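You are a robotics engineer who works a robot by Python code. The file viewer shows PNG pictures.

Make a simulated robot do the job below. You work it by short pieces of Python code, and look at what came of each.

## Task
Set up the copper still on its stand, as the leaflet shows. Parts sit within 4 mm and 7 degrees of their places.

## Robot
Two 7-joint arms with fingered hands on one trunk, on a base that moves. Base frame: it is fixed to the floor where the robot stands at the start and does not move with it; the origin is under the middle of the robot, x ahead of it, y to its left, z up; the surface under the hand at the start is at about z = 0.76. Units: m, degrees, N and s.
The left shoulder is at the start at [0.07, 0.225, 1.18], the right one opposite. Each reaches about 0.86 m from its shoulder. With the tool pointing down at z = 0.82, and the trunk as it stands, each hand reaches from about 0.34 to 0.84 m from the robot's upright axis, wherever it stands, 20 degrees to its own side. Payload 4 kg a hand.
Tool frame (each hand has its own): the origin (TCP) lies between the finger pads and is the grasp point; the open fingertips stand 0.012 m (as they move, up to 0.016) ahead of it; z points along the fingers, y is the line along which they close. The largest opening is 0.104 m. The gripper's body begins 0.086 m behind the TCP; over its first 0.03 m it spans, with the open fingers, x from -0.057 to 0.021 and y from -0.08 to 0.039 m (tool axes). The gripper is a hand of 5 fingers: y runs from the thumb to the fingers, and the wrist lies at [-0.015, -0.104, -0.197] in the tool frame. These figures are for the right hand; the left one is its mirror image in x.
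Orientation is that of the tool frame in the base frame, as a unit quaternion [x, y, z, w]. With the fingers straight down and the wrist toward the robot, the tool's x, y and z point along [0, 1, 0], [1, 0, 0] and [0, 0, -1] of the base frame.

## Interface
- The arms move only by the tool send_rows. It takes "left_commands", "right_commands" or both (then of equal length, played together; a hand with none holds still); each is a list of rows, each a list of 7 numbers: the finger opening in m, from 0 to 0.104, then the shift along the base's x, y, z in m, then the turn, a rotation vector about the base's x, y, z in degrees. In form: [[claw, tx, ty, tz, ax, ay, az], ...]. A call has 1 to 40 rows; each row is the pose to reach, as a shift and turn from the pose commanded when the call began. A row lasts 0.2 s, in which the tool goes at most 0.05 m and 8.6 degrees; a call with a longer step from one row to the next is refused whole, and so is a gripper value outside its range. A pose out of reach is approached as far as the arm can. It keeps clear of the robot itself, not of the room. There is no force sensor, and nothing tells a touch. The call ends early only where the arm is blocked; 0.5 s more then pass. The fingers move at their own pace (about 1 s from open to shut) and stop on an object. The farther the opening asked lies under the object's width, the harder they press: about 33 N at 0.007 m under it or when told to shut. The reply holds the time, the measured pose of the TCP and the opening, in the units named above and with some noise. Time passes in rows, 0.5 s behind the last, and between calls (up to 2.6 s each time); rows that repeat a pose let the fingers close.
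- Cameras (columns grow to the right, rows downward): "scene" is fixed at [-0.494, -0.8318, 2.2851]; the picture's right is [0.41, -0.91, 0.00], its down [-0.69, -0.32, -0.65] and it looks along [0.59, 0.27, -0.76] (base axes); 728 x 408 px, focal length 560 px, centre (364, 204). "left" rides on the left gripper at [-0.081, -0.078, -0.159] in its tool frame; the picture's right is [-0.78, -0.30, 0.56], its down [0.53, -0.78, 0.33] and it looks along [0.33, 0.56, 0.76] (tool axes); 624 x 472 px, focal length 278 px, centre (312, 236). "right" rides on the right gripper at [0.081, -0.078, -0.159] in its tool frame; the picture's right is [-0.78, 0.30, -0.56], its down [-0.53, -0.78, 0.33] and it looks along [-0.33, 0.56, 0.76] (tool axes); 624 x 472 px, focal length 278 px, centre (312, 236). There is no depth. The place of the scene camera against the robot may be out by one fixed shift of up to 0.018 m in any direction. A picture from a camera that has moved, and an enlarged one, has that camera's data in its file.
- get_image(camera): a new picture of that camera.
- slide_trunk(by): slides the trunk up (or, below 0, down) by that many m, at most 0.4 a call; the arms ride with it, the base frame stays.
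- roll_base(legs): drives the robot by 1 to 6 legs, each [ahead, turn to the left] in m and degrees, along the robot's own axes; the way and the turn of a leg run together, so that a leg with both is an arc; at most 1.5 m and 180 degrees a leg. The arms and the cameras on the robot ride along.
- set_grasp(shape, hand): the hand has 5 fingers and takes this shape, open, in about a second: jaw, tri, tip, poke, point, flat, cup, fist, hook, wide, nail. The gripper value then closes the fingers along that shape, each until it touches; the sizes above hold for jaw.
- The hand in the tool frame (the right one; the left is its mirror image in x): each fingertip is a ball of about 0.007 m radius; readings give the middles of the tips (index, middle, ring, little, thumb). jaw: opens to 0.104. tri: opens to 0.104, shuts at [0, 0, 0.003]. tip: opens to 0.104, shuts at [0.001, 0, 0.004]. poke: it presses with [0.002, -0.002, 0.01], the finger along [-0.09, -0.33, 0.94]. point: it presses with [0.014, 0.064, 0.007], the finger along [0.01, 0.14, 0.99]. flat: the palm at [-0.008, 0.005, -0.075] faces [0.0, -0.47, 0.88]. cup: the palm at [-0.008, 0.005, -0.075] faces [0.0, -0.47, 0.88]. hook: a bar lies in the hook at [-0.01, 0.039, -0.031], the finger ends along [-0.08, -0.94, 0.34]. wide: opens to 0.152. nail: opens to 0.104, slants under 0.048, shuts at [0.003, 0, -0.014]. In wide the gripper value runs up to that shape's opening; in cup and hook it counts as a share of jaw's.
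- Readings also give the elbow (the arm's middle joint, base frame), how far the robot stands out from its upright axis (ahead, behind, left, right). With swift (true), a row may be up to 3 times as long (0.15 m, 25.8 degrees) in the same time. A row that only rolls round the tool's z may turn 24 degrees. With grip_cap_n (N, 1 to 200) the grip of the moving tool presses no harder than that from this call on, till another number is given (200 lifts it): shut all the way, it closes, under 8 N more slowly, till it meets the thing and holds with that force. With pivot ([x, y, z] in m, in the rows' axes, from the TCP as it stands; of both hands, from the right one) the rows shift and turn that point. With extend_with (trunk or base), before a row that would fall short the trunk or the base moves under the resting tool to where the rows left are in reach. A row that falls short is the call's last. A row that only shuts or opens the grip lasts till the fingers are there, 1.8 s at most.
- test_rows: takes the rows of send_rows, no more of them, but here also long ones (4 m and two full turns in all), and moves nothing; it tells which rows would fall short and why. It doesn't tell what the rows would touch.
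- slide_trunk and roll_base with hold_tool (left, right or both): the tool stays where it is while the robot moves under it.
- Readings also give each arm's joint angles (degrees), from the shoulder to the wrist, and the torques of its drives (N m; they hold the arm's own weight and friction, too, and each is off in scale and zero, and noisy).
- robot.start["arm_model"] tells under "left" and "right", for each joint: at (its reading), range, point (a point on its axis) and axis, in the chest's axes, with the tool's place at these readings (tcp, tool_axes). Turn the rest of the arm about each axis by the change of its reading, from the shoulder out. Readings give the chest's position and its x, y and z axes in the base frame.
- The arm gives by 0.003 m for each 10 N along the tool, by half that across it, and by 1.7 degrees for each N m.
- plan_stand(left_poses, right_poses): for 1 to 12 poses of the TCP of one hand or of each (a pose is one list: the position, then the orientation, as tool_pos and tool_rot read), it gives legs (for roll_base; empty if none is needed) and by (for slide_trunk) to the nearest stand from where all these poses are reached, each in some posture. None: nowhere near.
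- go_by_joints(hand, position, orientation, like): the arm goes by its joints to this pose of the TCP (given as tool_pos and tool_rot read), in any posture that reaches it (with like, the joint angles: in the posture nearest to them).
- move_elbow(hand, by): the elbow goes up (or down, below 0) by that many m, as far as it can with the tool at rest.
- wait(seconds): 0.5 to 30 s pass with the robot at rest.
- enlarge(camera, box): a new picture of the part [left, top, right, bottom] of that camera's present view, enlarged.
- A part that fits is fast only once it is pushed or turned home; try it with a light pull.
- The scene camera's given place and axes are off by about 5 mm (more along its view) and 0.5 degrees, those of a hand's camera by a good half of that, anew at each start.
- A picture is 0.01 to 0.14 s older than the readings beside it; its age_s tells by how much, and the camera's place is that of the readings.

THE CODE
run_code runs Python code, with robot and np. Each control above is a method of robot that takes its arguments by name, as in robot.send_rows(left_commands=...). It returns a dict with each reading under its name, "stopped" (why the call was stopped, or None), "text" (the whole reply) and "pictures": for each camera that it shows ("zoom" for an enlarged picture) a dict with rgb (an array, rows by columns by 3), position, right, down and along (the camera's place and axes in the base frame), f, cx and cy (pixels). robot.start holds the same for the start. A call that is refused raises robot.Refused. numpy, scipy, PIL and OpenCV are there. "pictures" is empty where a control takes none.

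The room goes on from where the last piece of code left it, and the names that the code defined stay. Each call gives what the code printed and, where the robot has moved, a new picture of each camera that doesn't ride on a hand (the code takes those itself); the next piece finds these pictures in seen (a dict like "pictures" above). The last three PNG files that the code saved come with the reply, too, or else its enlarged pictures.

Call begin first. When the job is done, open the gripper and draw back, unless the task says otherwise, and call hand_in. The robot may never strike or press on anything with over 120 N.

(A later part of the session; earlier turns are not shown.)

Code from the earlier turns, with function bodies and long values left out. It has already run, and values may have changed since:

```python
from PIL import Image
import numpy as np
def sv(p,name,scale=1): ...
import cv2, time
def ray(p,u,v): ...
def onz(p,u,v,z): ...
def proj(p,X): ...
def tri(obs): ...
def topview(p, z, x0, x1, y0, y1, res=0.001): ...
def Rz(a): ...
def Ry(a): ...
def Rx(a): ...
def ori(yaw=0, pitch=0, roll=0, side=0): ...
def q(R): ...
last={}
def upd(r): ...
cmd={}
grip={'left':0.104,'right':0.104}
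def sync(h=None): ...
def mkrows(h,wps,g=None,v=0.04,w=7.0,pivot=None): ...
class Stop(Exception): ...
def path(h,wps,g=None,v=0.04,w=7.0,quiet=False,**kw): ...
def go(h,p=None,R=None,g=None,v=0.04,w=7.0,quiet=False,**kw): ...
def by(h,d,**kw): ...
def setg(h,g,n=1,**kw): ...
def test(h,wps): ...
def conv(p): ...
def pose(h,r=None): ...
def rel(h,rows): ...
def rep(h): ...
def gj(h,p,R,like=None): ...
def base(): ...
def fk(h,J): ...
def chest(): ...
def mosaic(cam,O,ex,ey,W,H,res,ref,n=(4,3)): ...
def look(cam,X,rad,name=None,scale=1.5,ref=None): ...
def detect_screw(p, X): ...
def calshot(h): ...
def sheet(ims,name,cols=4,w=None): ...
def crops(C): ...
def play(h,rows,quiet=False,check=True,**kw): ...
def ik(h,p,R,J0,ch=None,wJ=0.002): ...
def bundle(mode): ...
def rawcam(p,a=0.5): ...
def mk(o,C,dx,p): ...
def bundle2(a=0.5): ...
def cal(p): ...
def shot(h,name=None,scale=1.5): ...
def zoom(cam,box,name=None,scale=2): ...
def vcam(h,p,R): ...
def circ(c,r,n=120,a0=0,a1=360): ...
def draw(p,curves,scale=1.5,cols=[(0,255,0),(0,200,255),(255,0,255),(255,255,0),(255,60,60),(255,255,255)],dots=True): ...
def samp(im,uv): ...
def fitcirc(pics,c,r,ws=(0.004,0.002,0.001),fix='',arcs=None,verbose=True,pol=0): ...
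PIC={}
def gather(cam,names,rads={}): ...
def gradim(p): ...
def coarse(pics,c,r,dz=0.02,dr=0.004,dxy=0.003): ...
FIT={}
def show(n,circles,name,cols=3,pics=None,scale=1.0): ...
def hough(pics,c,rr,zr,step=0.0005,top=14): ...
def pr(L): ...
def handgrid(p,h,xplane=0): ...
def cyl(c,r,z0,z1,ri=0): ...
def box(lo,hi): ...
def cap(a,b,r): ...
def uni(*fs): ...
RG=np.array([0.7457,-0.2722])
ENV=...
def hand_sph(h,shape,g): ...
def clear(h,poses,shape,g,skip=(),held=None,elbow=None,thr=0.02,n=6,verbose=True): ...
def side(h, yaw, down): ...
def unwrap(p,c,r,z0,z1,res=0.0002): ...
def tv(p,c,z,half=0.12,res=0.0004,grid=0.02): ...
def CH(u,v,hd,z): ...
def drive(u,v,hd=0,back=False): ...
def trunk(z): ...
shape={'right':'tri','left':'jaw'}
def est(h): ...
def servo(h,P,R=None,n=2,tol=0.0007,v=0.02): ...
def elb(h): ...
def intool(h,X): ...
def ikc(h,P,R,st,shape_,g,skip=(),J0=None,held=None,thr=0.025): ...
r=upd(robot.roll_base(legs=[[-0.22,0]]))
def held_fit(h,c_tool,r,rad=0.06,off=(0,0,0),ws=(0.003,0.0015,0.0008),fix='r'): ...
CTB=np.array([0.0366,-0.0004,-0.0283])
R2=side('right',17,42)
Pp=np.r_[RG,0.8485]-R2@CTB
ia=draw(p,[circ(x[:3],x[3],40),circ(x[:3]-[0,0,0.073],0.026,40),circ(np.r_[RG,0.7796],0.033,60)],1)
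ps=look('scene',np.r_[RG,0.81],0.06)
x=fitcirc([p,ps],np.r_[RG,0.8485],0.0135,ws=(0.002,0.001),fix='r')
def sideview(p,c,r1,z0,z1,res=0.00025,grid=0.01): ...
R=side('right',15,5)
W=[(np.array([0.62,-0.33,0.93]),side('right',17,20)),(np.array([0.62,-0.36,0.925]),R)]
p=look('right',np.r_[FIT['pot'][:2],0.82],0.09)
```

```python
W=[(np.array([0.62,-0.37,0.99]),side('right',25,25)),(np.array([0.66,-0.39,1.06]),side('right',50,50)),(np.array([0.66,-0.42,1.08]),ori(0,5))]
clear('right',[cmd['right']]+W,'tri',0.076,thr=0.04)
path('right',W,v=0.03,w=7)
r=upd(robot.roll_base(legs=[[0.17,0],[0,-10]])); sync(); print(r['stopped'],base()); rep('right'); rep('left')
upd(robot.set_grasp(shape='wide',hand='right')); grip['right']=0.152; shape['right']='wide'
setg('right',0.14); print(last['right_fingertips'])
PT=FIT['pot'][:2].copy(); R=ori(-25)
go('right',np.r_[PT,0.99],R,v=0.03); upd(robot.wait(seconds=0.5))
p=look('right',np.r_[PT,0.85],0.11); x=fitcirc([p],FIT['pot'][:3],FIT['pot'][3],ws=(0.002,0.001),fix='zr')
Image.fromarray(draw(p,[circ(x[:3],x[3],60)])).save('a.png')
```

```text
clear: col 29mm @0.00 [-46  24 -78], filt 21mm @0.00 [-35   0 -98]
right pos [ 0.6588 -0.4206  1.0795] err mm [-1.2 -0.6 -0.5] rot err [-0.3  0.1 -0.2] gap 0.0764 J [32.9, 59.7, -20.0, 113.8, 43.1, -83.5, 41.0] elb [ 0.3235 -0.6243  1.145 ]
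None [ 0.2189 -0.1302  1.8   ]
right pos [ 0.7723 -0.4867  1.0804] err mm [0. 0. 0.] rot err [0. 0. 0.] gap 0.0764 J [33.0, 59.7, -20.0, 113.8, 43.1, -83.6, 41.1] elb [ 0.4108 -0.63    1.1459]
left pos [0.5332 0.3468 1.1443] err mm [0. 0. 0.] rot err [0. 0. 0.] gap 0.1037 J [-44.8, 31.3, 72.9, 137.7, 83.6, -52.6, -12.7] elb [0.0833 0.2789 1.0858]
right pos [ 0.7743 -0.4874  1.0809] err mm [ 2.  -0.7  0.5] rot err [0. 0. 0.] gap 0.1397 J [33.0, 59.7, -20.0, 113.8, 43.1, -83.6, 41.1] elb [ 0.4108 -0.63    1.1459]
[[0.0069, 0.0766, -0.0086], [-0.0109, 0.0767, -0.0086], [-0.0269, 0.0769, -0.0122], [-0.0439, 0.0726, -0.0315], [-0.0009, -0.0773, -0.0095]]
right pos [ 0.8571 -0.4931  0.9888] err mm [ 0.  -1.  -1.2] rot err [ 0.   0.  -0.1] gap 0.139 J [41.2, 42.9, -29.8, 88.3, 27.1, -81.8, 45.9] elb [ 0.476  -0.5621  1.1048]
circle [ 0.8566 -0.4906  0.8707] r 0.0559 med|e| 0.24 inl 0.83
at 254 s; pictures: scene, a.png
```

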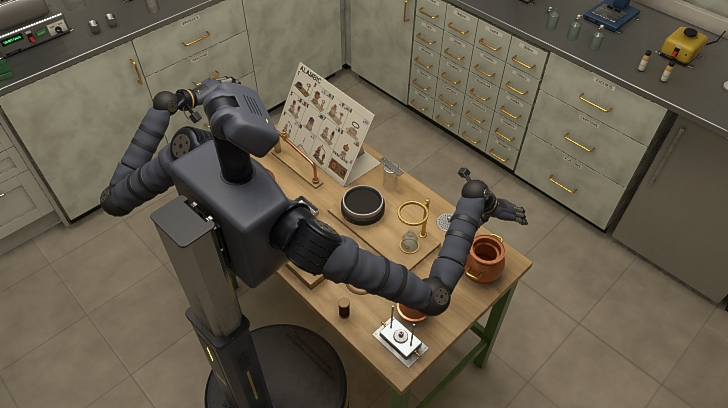

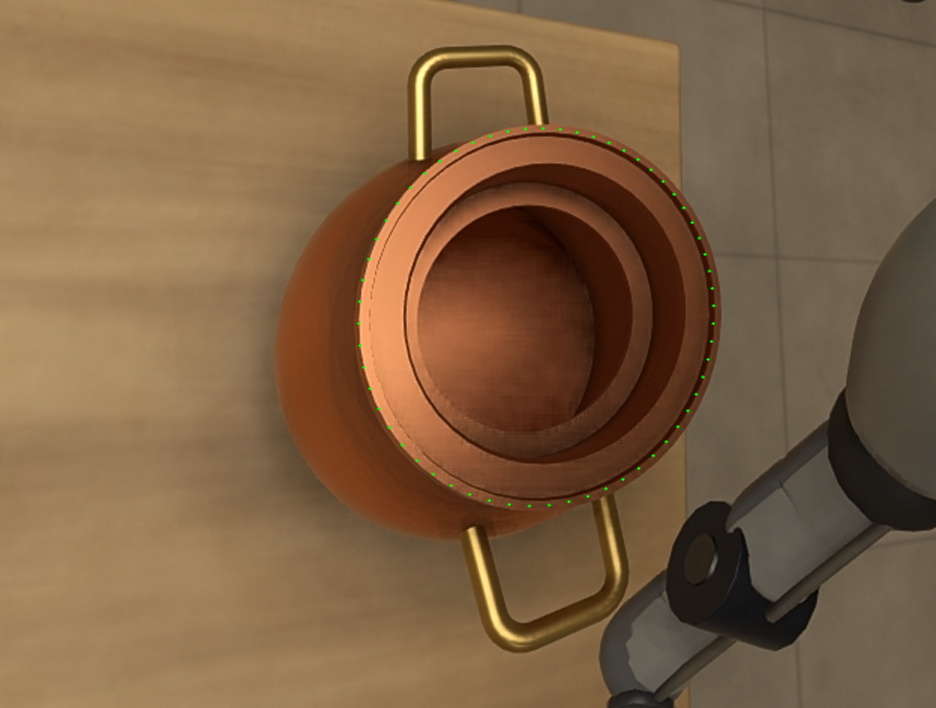

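```python
PIC['pot']=PIC['pot'][:3]+[p]
x=fitcirc(PIC['pot'],[0.857,-0.4915,0.8688],0.0448,ws=(0.001,0.0007)); FIT['pot_in']=x
pr(hough(PIC['pot'],x,(0.03,0.062),(0.835,0.88),top=10))
PT=x[:2].copy()
print('handles',onz(p,476/1.5,55/1.5,0.837),onz(p,568/1.5,624/1.5,0.837))
Pg=np.r_[PT,0.859]+R@[0.004,0,0]
go('right',Pg+[0,0,0.04],v=0.02); servo('right',Pg+[0,0,0.04],R)
p=look('right',np.r_[PT,0.86],0.1); x=fitcirc([p],FIT['pot_in'][:3],FIT['pot_in'][3],ws=(0.002,0.001),fix='zr')
Image.fromarray(draw(p,[circ(x[:3],x[3],60)])).save('a.png')
```

```text
circle [ 0.8566 -0.4915  0.8692] r 0.0448 med|e| 0.12 inl 0.94
(r45.0 z869.5 0.93) (r55.5 z871.0 0.87) (r54.5 z868.5 0.87) (r57.0 z866.5 0.79) (r36.0 z847.0 0.74) (r43.5 z847.0 0.63) (r41.5 z851.0 0.60) (r39.5 z841.5 0.52) (r37.5 z857.5 0.52) (r54.0 z858.5 0.41)
handles [ 0.9475 -0.4711  0.837 ] [ 0.7644 -0.5104  0.837 ]
right pos [ 0.8616 -0.489   0.8981] err mm [ 3.3 -1.1 -0.9] rot err [ 0.1 -0.1 -0.1] gap 0.139 J [35.0, 39.0, -31.7, 80.6, 21.6, -70.3, 47.8] elb [ 0.4645 -0.5502  1.0753]
servo err mm [ 0.3 -0.3 -0.2] rot [ 0.1  0.1 -0.2]
circle [ 0.857  -0.4922  0.8692] r 0.0448 med|e| 0.13 inl 0.98
at 257 s; pictures: scene, a.png
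```

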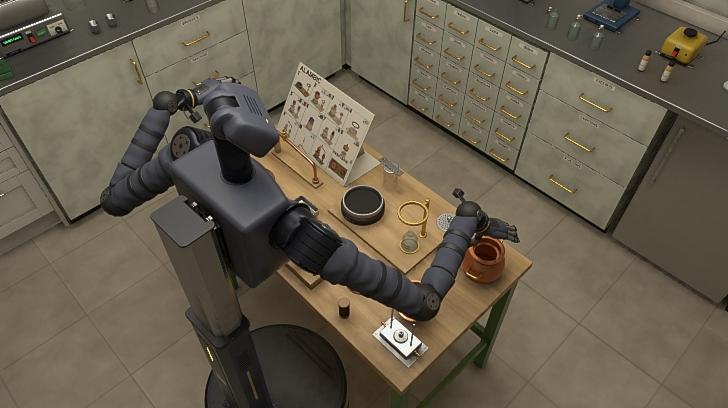

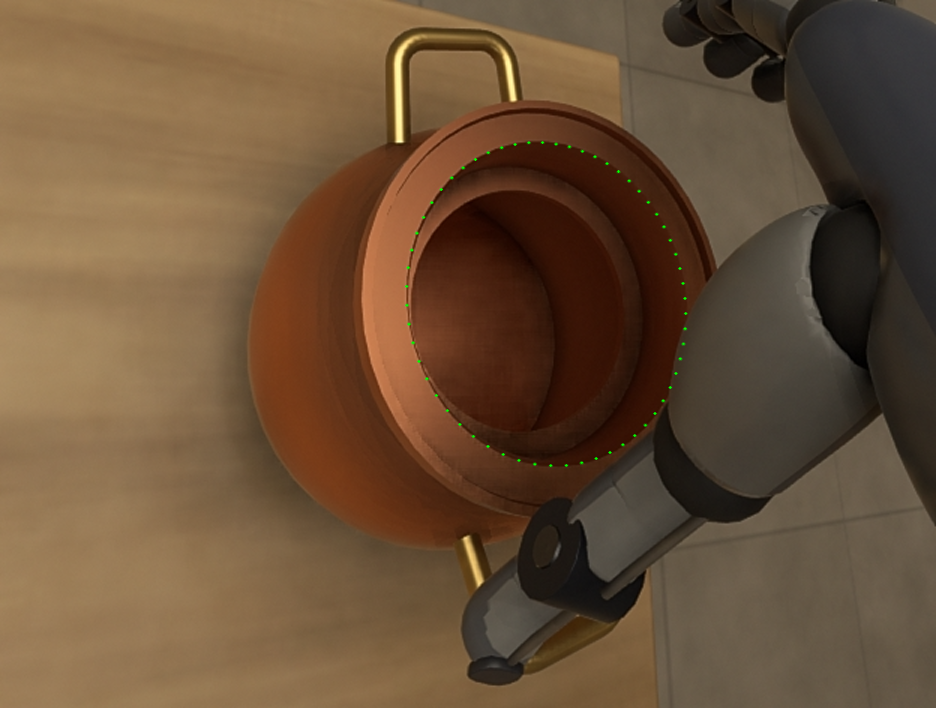

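```python
by('right',[0,0,-0.04],v=0.01,quiet=True); servo('right',Pg,R,n=1)
setg('right',0.122); print(last['right_fingertips'])
setg('right',0.0,grip_cap_n=35); print(last['right_fingertips']); print(last['right_joint torques'])
p=look('right',np.r_[PT,0.86],0.1); x=fitcirc([p],FIT['pot_in'][:3],FIT['pot_in'][3],ws=(0.003,0.001),fix='zr')
ia=draw(p,[circ(x[:3],x[3],60)],1); ct0=intool('right',x[:3]); print(ct0)
by('right',[0,0,0.015],v=0.004); upd(robot.wait(seconds=1)); print(last['right_fingertips']); print(last['right_joint torques']); rep('right')
p,x,ct=held_fit('right',ct0,0.0448,rad=0.1,fix='zr'); ib=draw(p,[circ(x[:3],x[3],60),circ(x[:3]-[0,0,0.022],0.036,40)],1)
sheet([ia,ib],'a.png',2); look('scene',np.r_[PT,0.85],0.11,'b.png');
```

```text
servo err mm [-1.4  0.1  0.6] rot [-0.1 -0.  -0.2]
right pos [ 0.8578 -0.4875  0.8588] err mm [ 2.9 -1.8 -1.3] rot err [-0.   0.1 -0.2] gap 0.1216 J [33.0, 37.7, -33.4, 76.9, 19.5, -65.0, 49.5] elb [ 0.4563 -0.5408  1.0633]
[[0.0058, 0.0681, -0.0018], [-0.0114, 0.0682, -0.0007], [-0.0269, 0.0693, -0.0047], [-0.0435, 0.0667, -0.0247], [-0.0003, -0.0672, -0.0025]]
right pos [ 0.8564 -0.4867  0.8615] err mm [ 1.5 -0.9  1.4] rot err [ 0.5  0.6 -0.1] gap 0.0987 J [33.3, 37.8, -33.2, 76.7, 20.6, -65.3, 48.8] elb [ 0.4571 -0.54    1.066 ]
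[[0.0059, 0.0638, -0.0012], [-0.0114, 0.0568, 0.0038], [-0.0292, 0.057, 0.0005], [-0.0429, 0.0529, -0.0182], [0.0024, -0.0604, 0.0013]]
[11.33, 5.21, 5.59, 2.49, -0.81, 0.8, -0.03]
circle [ 0.8575 -0.4912  0.8692] r 0.0448 med|e| 0.16 inl 0.96
[-0.0036  0.0028 -0.008 ]
right pos [ 0.8562 -0.4856  0.8768] err mm [1.3 0.2 1.7] rot err [-0.1 -0.1 -0.1] gap 0.0114 J [33.5, 38.4, -32.9, 79.2, 20.2, -67.4, 49.3] elb [ 0.4571 -0.5425  1.0715]
[[0.0072, 0.0084, 0.0045], [-0.009, 0.0044, 0.003], [-0.0277, 0.0043, -0.0001], [-0.0423, 0.0061, -0.0118], [0.0004, 0.0031, 0.0]]
[11.59, 5.18, 6.01, 3.35, -0.47, 0.45, 0.01]
right pos [ 0.8577 -0.4836  0.8747] err mm [ 2.7  2.1 -0.4] rot err [-0.1  0.2 -0.1] gap 0.0001 J [33.5, 38.4, -32.9, 79.2, 20.2, -67.4, 49.3] elb [ 0.4571 -0.5426  1.0673]
circle [ 0.8581 -0.4877  0.8829] r 0.0448 med|e| 0.21 inl 0.97
in tool [-0.0032  0.0027 -0.008 ]
at 266 s; pictures: scene, a.png, b.png
```

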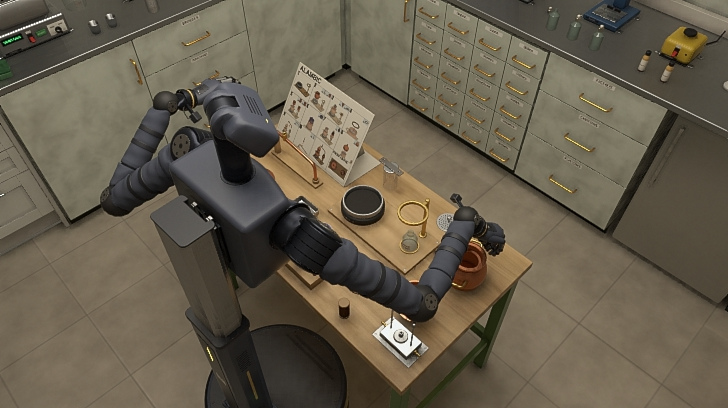

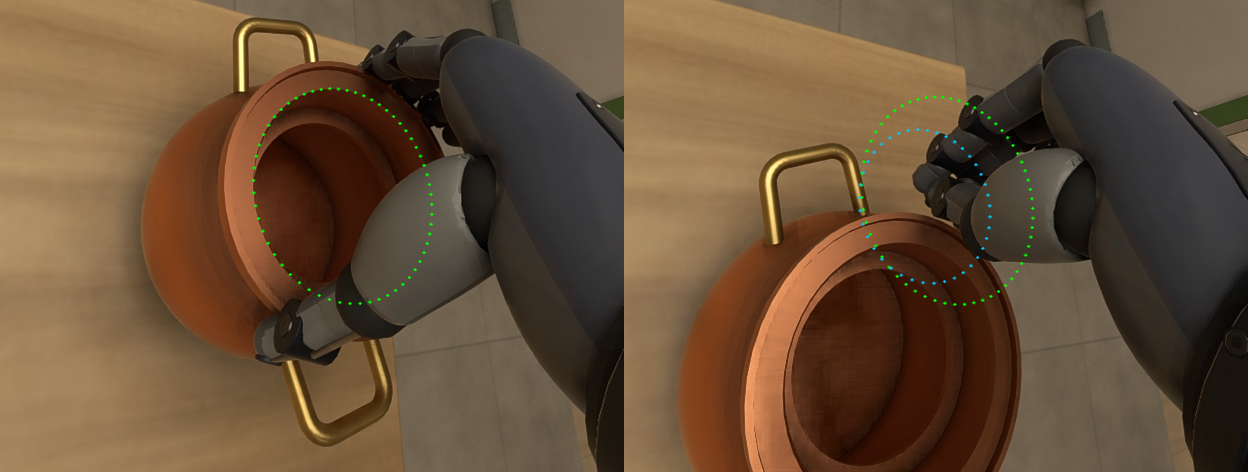

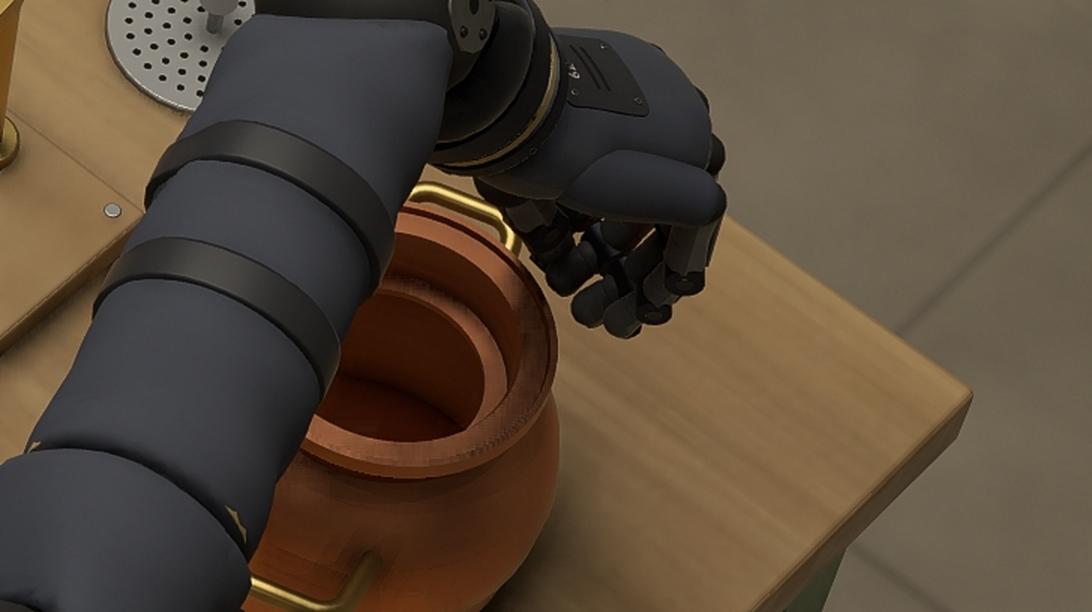

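```python
by('right',[0.003,0,0.06],v=0.015)
upd(robot.set_grasp(shape='tip',hand='right')); grip['right']=0.104; shape['right']='tip'
go('right',[0.84,-0.48,1.0],v=0.03); upd(robot.wait(seconds=0.5))
c0=np.array([0.80,-0.455,0.869])
p=look('right',c0-[0,0,0.02],0.13); ps=look('scene',c0-[0,0,0.03],0.13)
best=None
c,rr=coarse([p],c0,0.0448,0.0,0.0,0.02); x=fitcirc([p],c,0.0448,ws=(0.002,0.001),fix='zr')
sheet([draw(pp,[circ(x[:3],x[3],60)],1) for pp in (p,ps)],'a.png',2)
Image.fromarray(tv(p,x,0.837,0.12,0.0003)).save('b.png')
```

```text
right pos [ 0.8592 -0.4865  0.935 ] err mm [ 1.3 -0.8 -0.1] rot err [-0.   0.1 -0.1] gap 0.0001 J [37.0, 40.5, -30.8, 84.6, 23.4, -75.3, 47.2] elb [ 0.468  -0.5547  1.0831]
right pos [ 0.8412 -0.4819  0.9993] err mm [ 1.2 -1.9 -0.7] rot err [-0.1  0.  -0.1] gap 0.0981 J [39.9, 44.2, -29.4, 93.9, 27.4, -85.1, 48.2] elb [ 0.4665 -0.5711  1.1086]
circle [ 0.7932 -0.4679  0.869 ] r 0.0448 med|e| 0.09 inl 1.00
at 271 s; pictures: scene, a.png, b.png
```

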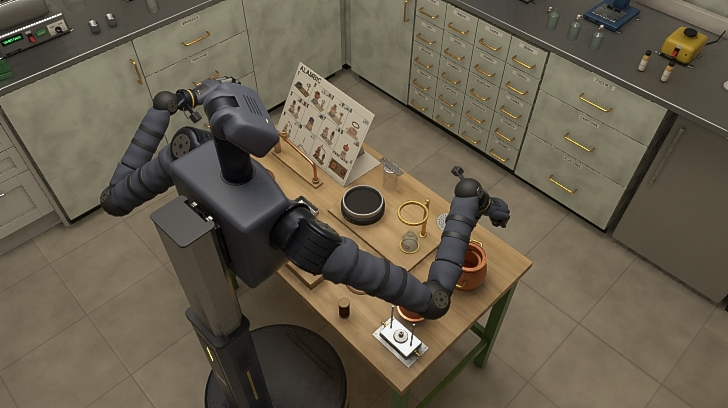

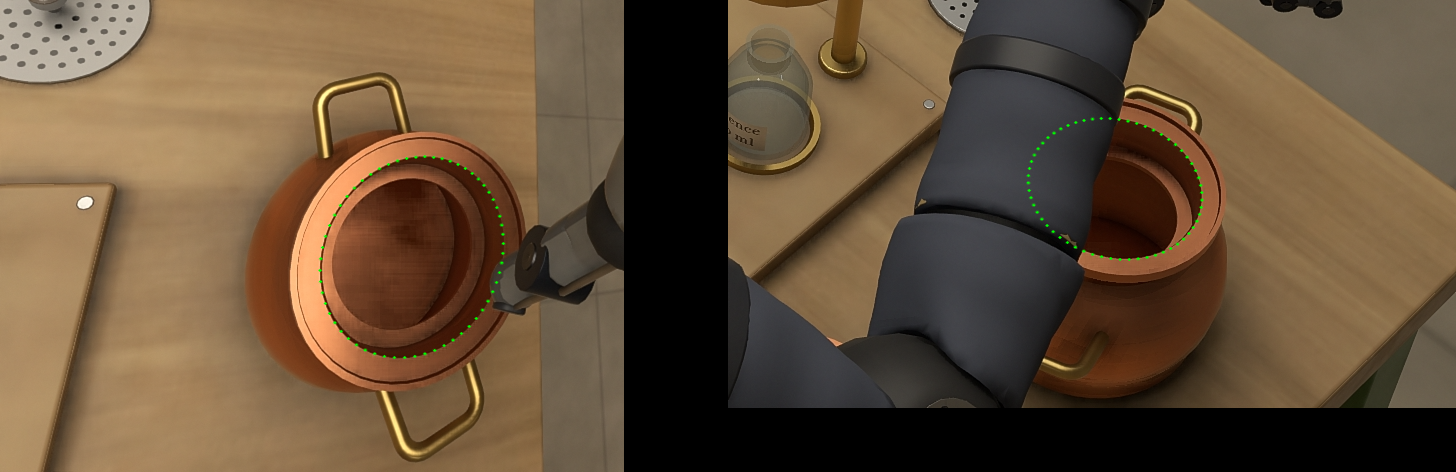

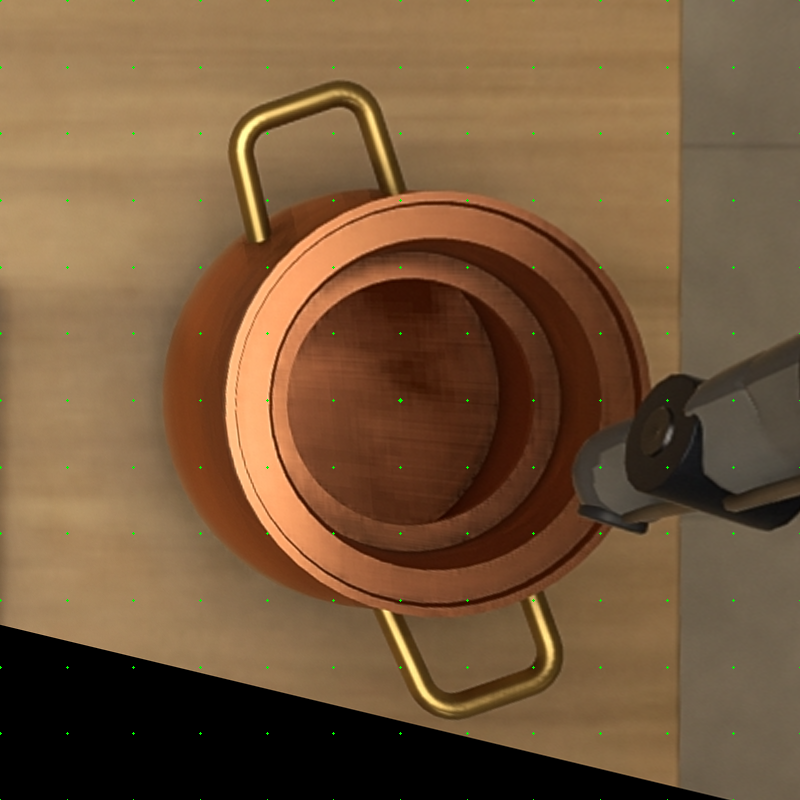

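```python
PT=np.array([0.7932,-0.4679]); R=ori(-20)
ENV['pot']=uni(cyl(PT,0.07,0.76,0.815),cyl(PT,0.06,0.76,0.83),cyl(PT,0.047,0.76,0.871),cyl(PT,0.057,0.864,0.871))
upd(robot.set_grasp(shape='wide',hand='right')); grip['right']=0.152; shape['right']='wide'
setg('right',0.135,quiet=True)
Pg=np.r_[PT,0.8545]+R@[0.004,0,0]
clear('right',[(Pg+[0,0,0.1],R),(Pg,R)],'wide',0.135,thr=0.04)
path('right',[(Pg+[0,0,0.1],R),(Pg+[0,0,0.04],R)],v=0.025); servo('right',Pg+[0,0,0.04],R)
by('right',[0,0,-0.04],v=0.01,quiet=True); servo('right',Pg,R,n=2)
def tipsrz(h,c):
    tp,tR=est(h); T=tp+np.array(last[h+'_fingertips'])@tR.T
    print('gap',last[h+'_finger_gap'],'tips r',np.round(np.linalg.norm(T[:,:2]-c[:2],axis=1)*1000,1),'z',np.round(T[:,2]*1000,1))
for g in (0.12,0.11,0.102,0.094):
    setg('right',g,quiet=True,grip_cap_n=200); upd(robot.wait(seconds=0.5)); tipsrz('right',PT)
p=look('right',np.r_[PT,0.86],0.1); x=fitcirc([p],np.r_[PT,0.869],0.0448,ws=(0.003,0.001),fix='zr')
Image.fromarray(draw(p,[circ(x[:3],x[3],60)])).save('a.png'); look('scene',np.r_[PT,0.86],0.1,'b.png');
```

```text
clear: pot 8mm @1.00 [-10  70 -27]
right pos [ 0.7951 -0.4655  0.8937] err mm [ 0.5 -1.3 -0.8] rot err [-0.1 -0.1 -0. ] gap 0.1356 J [24.0, 45.6, -30.3, 97.8, 22.2, -72.0, 51.7] elb [ 0.4115 -0.5776  1.0696]
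servo err mm [-0.2  0.3 -0.1] rot [-0.1 -0.  -0.1]
servo err mm [ 0.5 -0.1  2.1] rot [0.1 0.3 0.2]
gap 0.121 tips r [69.  68.6 71.9 76.4 67.8] z [858.6 856.9 860.6 880.8 859.9]
gap 0.1088 tips r [69.3 59.1 64.  66.4 62. ] z [860.9 856.2 859.5 875.4 857.9]
gap 0.1005 tips r [68.5 61.7 64.8 67.8 61.2] z [860.2 856.4 859.8 876.1 859.5]
gap 0.0999 tips r [65.5 59.4 62.8 66.5 60.1] z [859.9 857.1 859.9 876.1 859.5]
circle [ 0.7961 -0.469   0.869 ] r 0.0448 med|e| 0.14 inl 0.95
at 286 s; pictures: scene, a.png, b.png
```

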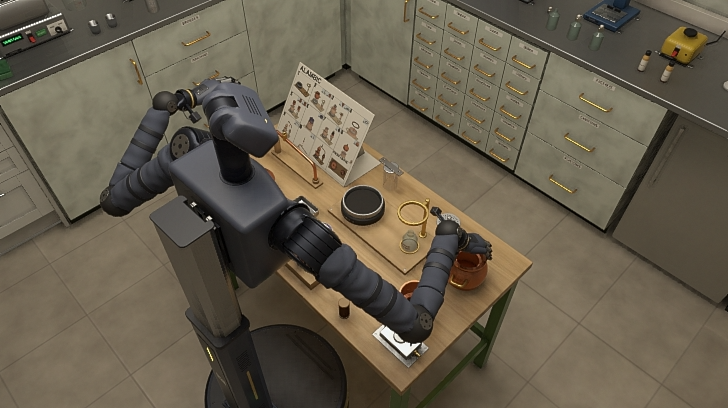

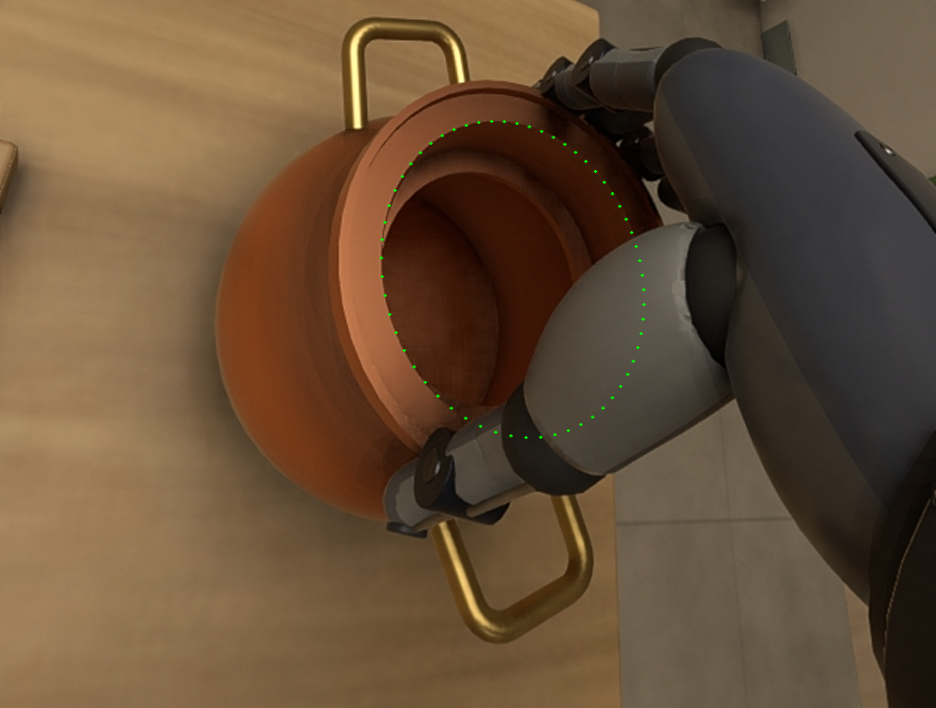

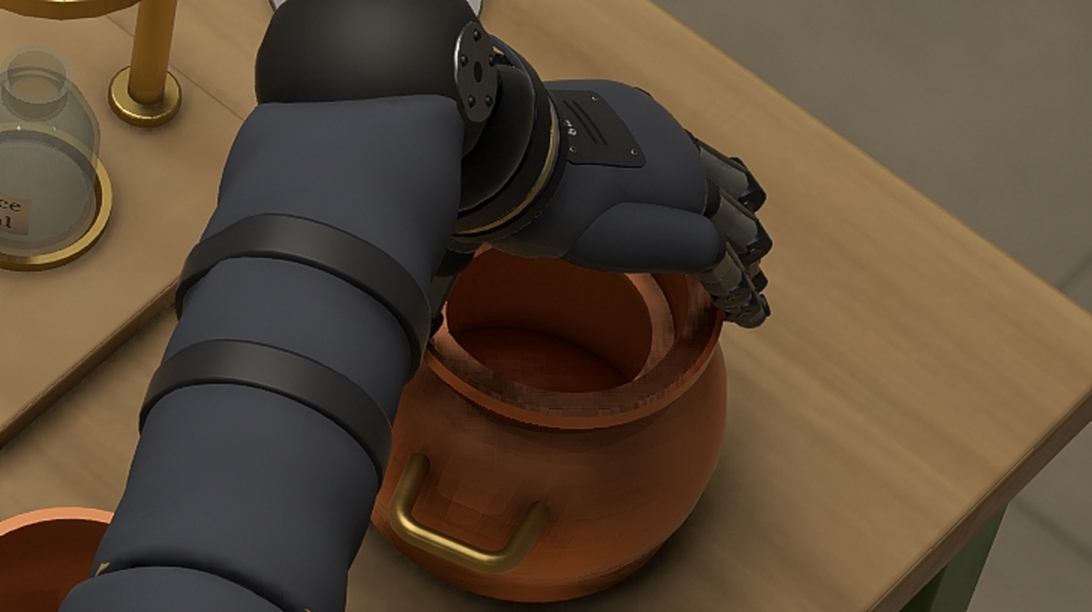

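```python
print(est('right')[0],cmd['right'][0],Pg); print(last['right_fingertips']); print(last['right_joint torques'])
PT=x[:2].copy()
def potpose(h,c0,show=None):
    p=look(h,c0-[0,0,0.01],0.1); x=fitcirc([p],c0,0.0448,ws=(0.004,0.002,0.001),fix='r')
    x2=fitcirc([p],x[:3]-[0,0,0.022],0.036,ws=(0.003,0.001),fix='rz')
    return x,draw(p,[circ(x[:3],x[3],60),circ(x2[:3],x2[3],40)],1)
x,ia=potpose('right',np.r_[PT,0.869])
by('right',[0,0,0.006],v=0.002); upd(robot.wait(seconds=0.5)); print(est('right')[0],last['right_fingertips']); print(last['right_joint torques'])
x,ib=potpose('right',x[:3]+[0,0,0.003]); sheet([ia,ib],'a.png',2)
```

```text
[ 0.7934 -0.4646  0.8601] [ 0.7927 -0.463   0.8561] [ 0.7946 -0.4641  0.8545]
[[0.0056, 0.0659, -0.0003], [-0.011, 0.0598, 0.0024], [-0.0278, 0.0587, -0.0004], [-0.0428, 0.0541, -0.0167], [-0.0003, -0.0591, 0.001]]
[7.84, 4.93, 4.23, 1.55, -0.52, 0.4, -0.02]
circle [ 0.7956 -0.4684  0.8704] r 0.0448 med|e| 0.09 inl 0.96
circle [ 0.7955 -0.4687  0.8484] r 0.0360 med|e| 0.14 inl 0.90
right pos [ 0.7941 -0.4637  0.8616] err mm [ 1.4 -0.7 -0.5] rot err [0.4 0.4 0.1] gap 0.1 J [23.1, 44.3, -32.1, 93.6, 21.3, -67.5, 51.8] elb [ 0.4089 -0.5731  1.0645]
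[ 0.7941 -0.464   0.861 ] [[0.0068, 0.065, -0.001], [-0.0098, 0.059, 0.0025], [-0.0268, 0.0592, 0.0], [-0.0428, 0.0541, -0.0167], [-0.0003, -0.0602, 0.0004]]
[10.28, 6.25, 7.42, 3.46, -0.82, 0.62, -0.01]
circle [ 0.7958 -0.4672  0.8712] r 0.0448 med|e| 0.08 inl 0.96
circle [ 0.7959 -0.4675  0.8492] r 0.0360 med|e| 0.17 inl 0.87
at 288 s; pictures: scene, a.png
```

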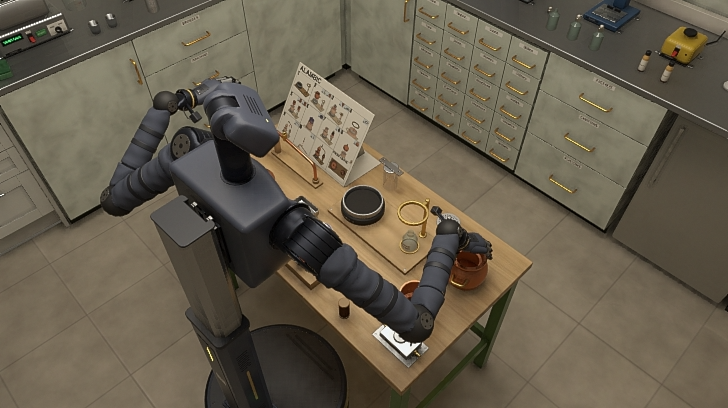

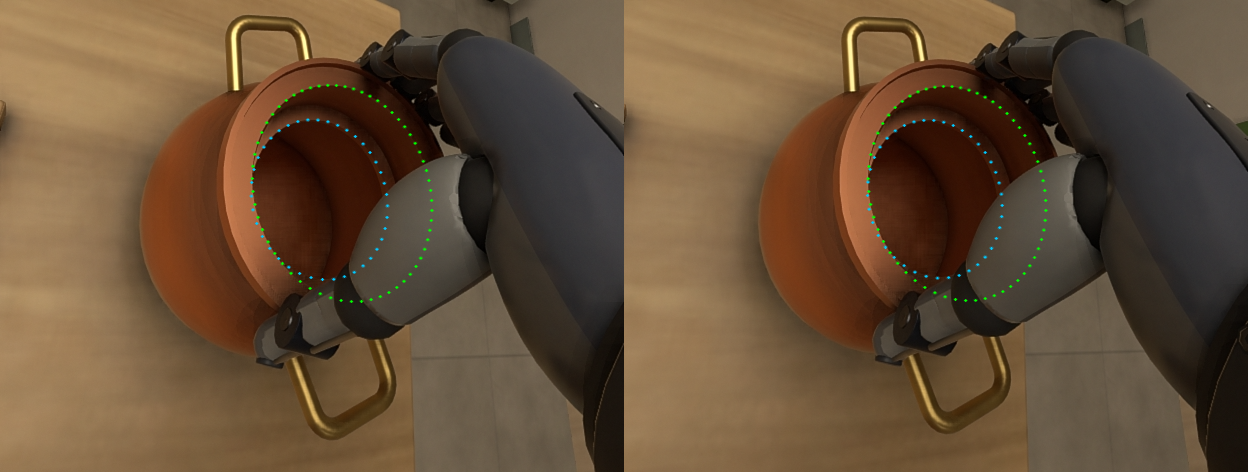

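```python
ct0=intool('right',x[:3]); print(ct0)
by('right',[0,0,0.010],v=0.002); upd(robot.wait(seconds=1)); print(est('right')[0],last['right_fingertips']); print(last['right_joint torques'])
x,ia=potpose('right',pose('right')[0]+pose('right')[1]@ct0); print(intool('right',x[:3]))
upd(robot.wait(seconds=4)); print(last['right_finger_gap'],last['right_fingertips']); print(last['right_joint torques'])
x,ib=potpose('right',x[:3]); print(intool('right',x[:3])); sheet([ia,ib],'a.png',2); look('scene',np.r_[PT,0.83],0.1,'b.png');
```

```text
[-0.0024  0.0026 -0.0103]
right pos [ 0.7936 -0.4639  0.8731] err mm [ 0.9 -0.9  1. ] rot err [ 0.4  0.8 -0. ] gap 0.0999 J [23.7, 44.7, -31.7, 95.0, 22.3, -69.4, 51.6] elb [ 0.4096 -0.574   1.0647]
[ 0.7939 -0.4627  0.873 ] [[0.0061, 0.0594, 0.0002], [-0.0109, 0.0548, 0.0038], [-0.0271, 0.0547, 0.0007], [-0.0428, 0.0541, -0.0167], [0.0003, -0.0609, 0.001]]
[9.23, 6.27, 6.64, 2.67, -0.9, 0.57, -0.06]
circle [ 0.7943 -0.4626  0.8899] r 0.0448 med|e| 0.19 inl 0.84
circle [ 0.7947 -0.4637  0.8679] r 0.0360 med|e| 0.28 inl 0.83
[ 0.0003 -0.     -0.017 ]
0.0994 [[0.0061, 0.0594, 0.0002], [-0.0111, 0.054, 0.0039], [-0.0269, 0.0534, 0.0012], [-0.0428, 0.0541, -0.0167], [0.0003, -0.0609, 0.001]]
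[9.32, 6.07, 6.34, 2.44, -0.87, 0.51, -0.05]
circle [ 0.793  -0.4589  0.8933] r 0.0448 med|e| 0.18 inl 0.90
circle [ 0.7922 -0.4584  0.8713] r 0.0360 med|e| 0.24 inl 0.80
[ 0.0034 -0.0026 -0.0202]
at 294 s; pictures: scene, a.png, b.png
```

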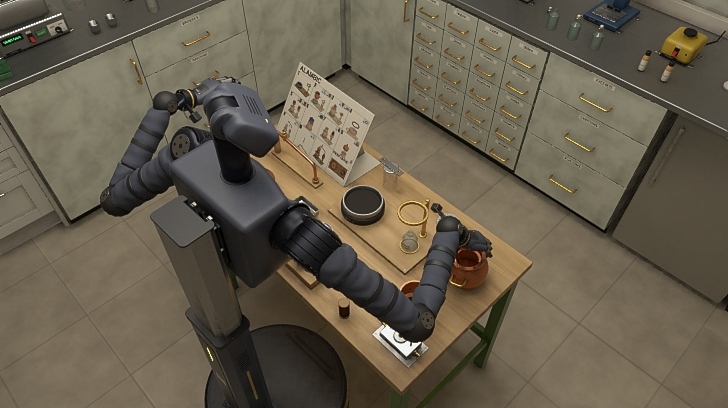

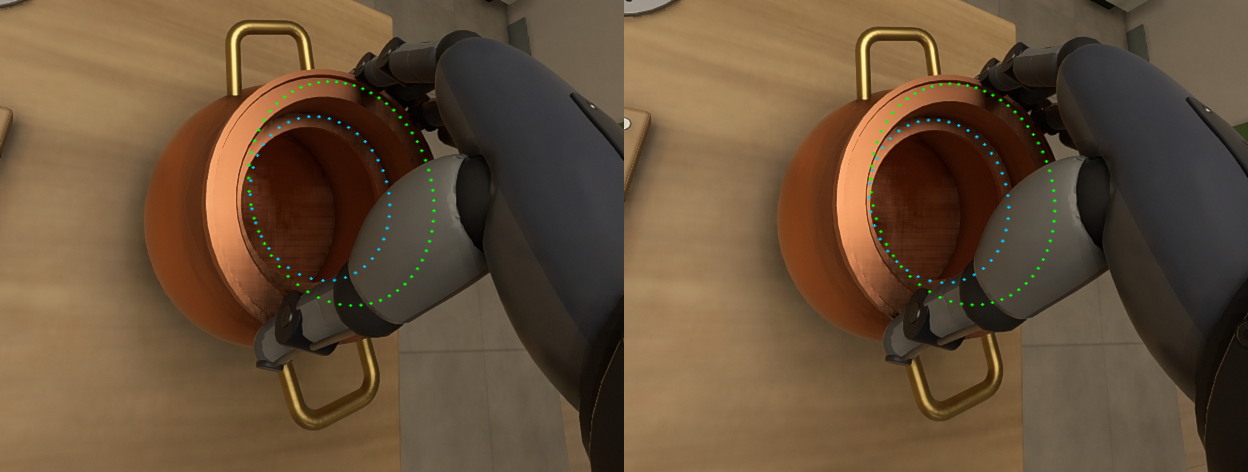

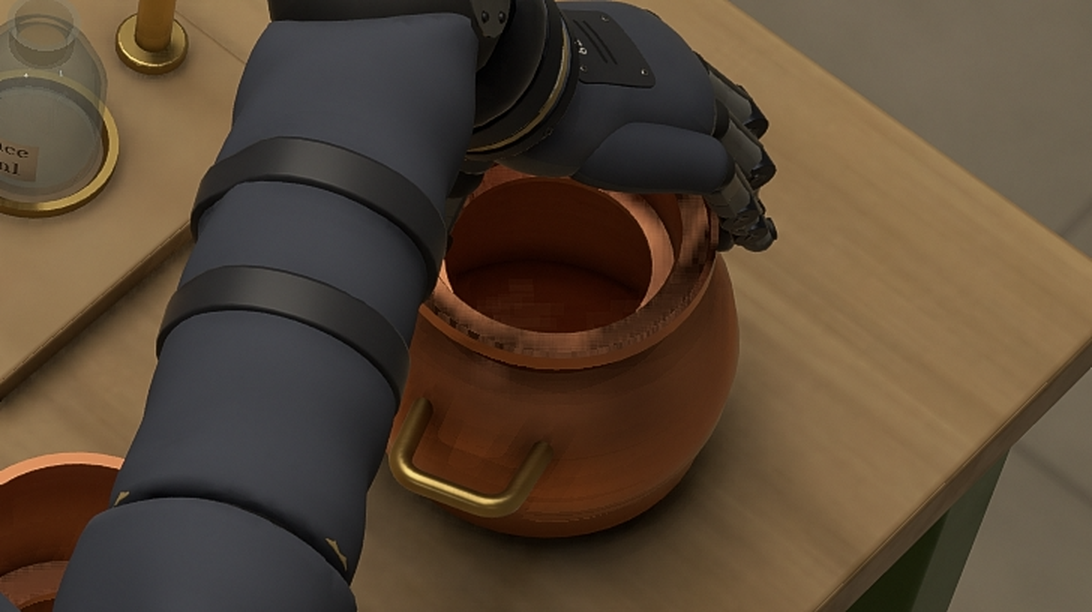

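```python
by('right',[0,0,-0.010],v=0.002)
setg('right',0.108,quiet=True); upd(robot.wait(seconds=0.5)); setg('right',0.118,quiet=True); setg('right',0.138); 
by('right',[0,0,0.07],v=0.015)
upd(robot.set_grasp(shape='tip',hand='right')); grip['right']=0.104; shape['right']='tip'
go('right',[0.84,-0.5,1.0],ori(-15),v=0.03); upd(robot.wait(seconds=0.5))
c0=np.r_[PT,0.869]
p=look('right',c0-[0,0,0.02],0.12)
c,rr=coarse([p],c0,0.0448,0.0,0.0,0.02); x=fitcirc([p],c,0.0448,ws=(0.002,0.001),fix='zr'); PT=x[:2].copy()
Image.fromarray(tv(p,x,0.837,0.12,0.0003)).save('a.png'); PH=[p]
go('right',[0.72,-0.58,1.0],ori(10,5),v=0.03); upd(robot.wait(seconds=0.5))
p=look('right',c0-[0,0,0.02],0.12); PH.append(p); x2=fitcirc([p],x[:3],0.0448,ws=(0.002,0.001),fix='zr')
Image.fromarray(tv(p,x,0.837,0.12,0.0003)).save('b.png')
```

```text
right pos [ 0.7959 -0.4633  0.8706] err mm [ 3.2 -0.3  8.5] rot err [ 0.7  0.8 -0. ] gap 0.0998 J [24.0, 44.3, -31.7, 93.8, 22.6, -68.9, 51.0] elb [ 0.4136 -0.5711  1.0657]
right pos [ 0.7957 -0.4645  0.8635] err mm [ 3.  -1.5  1.4] rot err [-0.1  0.   0.1] gap 0.1387 J [23.0, 44.2, -32.0, 93.9, 20.6, -67.6, 52.0] elb [ 0.4113 -0.5732  1.0661]
right pos [ 0.796  -0.4659  0.9353] err mm [ 3.3 -2.9  3.2] rot err [-0.  -0.1 -0. ] gap 0.1392 J [27.0, 47.1, -29.0, 101.1, 25.8, -77.2, 50.3] elb [ 0.4209 -0.5857  1.0809]
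right pos [ 0.8387 -0.4995  1.0021] err mm [-1.3  0.5  2.1] rot err [-0.3  0.1 -0.1] gap 0.0985 J [38.9, 48.8, -28.6, 92.9, 35.7, -77.9, 37.5] elb [ 0.4558 -0.5876  1.1177]
circle [ 0.7936 -0.4678  0.869 ] r 0.0448 med|e| 0.17 inl 1.00
right pos [ 0.719  -0.5805  1.0004] err mm [-1.  -0.5  0.4] rot err [-0.1 -0.2 -0.3] gap 0.0985 J [-5.5, 97.4, -17.4, 106.2, 78.6, -24.5, 16.6] elb [ 0.3246 -0.6836  1.3141]
circle [ 0.7943 -0.4688  0.869 ] r 0.0448 med|e| 0.07 inl 0.98
at 305 s; pictures: scene, a.png, b.png
```

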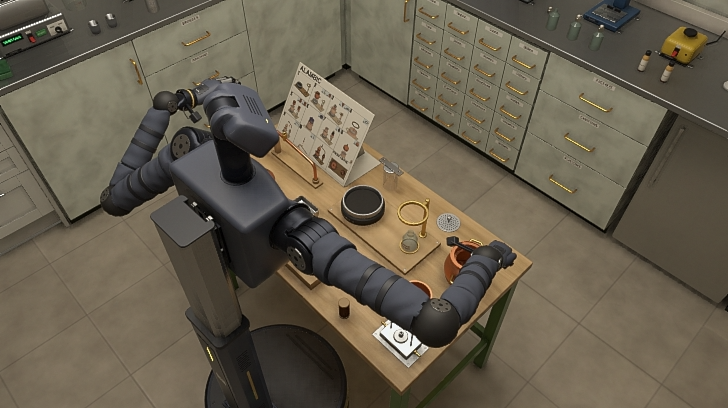

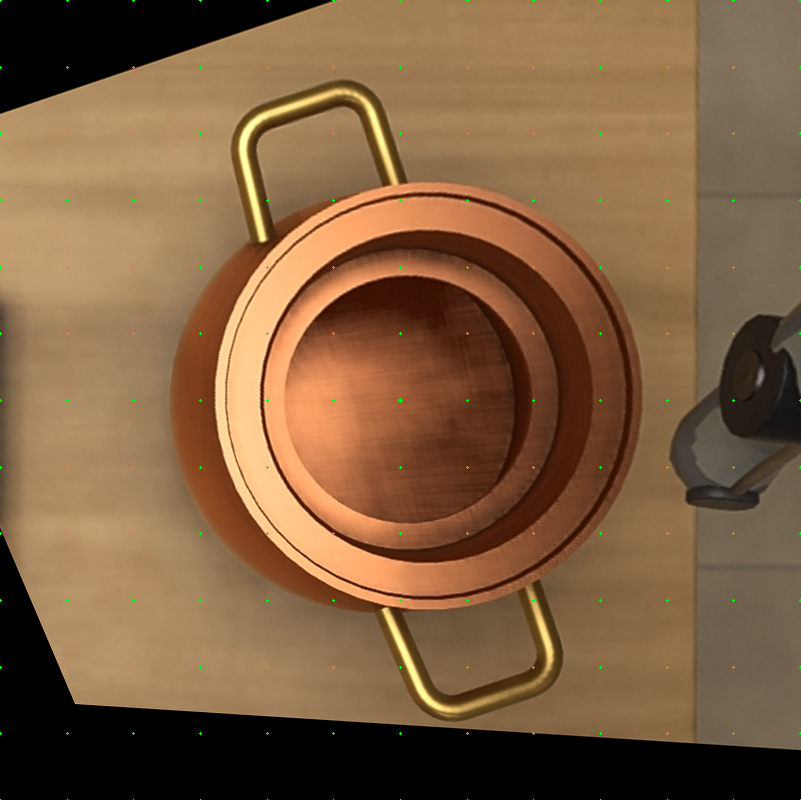

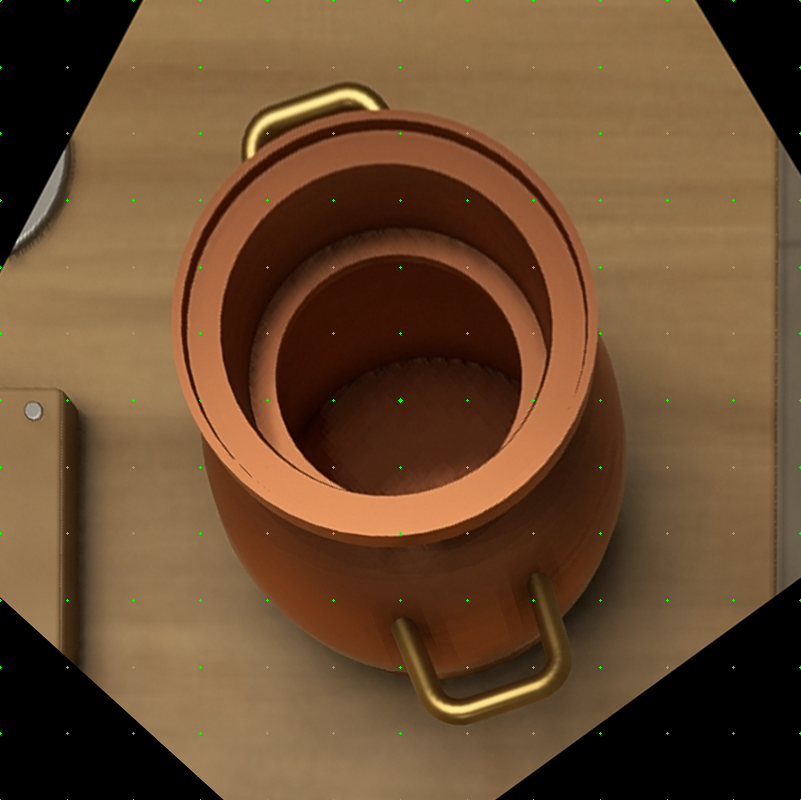

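```python
def tvpt(p,c,z,px,py,half=0.12,res=0.0003):
    X=np.array([c[0]+half-py*res,c[1]+half-px*res,z]); return (p,*proj(p,X))
for a,b in [((493,696),(502,700)),((300,104),(308,106))]:
    X,e=tri([tvpt(PH[0],x,0.837,*a),tvpt(PH[1],x,0.837,*b)]); print(X,e,np.linalg.norm(X[:2]-PT),np.degrees(np.arctan2(*(X[:2]-PT)[::-1])))
def hand_curve(c,az,rb,zb,z0,w=0.021):
    pts=[]
    for s in (0,180):
        Q=Rz(az+s); L=[(0.06,-w,z0),(rb-0.006,-w,zb-(zb-z0)*0.15),(rb,-w+0.006,zb),(rb,w-0.006,zb),(rb-0.006,w,zb-(zb-z0)*0.15),(0.06,w,z0)]
        for a,b in zip(L[:-1],L[1:]):
            for t in np.linspace(0,1,6): pts.append(np.r_[c[:2],0]+Q@(np.array(a)*(1-t)+np.array(b)*t))
    return np.array(pts)
ps=look('scene',np.r_[PT,0.83],0.11)
sheet([draw(pp,[hand_curve(PT,18,0.0935,0.834,0.825)],1.2) for pp in PH]+[draw(pp,[hand_curve(FIT['pot_in'],12.1,0.0935,0.834,0.825)],1.2) for pp in (PIC['pot'][2],PIC['pot'][0])],'a.png',2)
```

```text
[ 0.7043 -0.4975  0.8331] [0.0008, 0.0008] 0.09413762064492237 -161.58190252204696
[ 0.8839 -0.4388  0.8339] [0.0008, 0.0008] 0.09476210684792222 17.781483387399103
at 305 s; pictures: a.png
```

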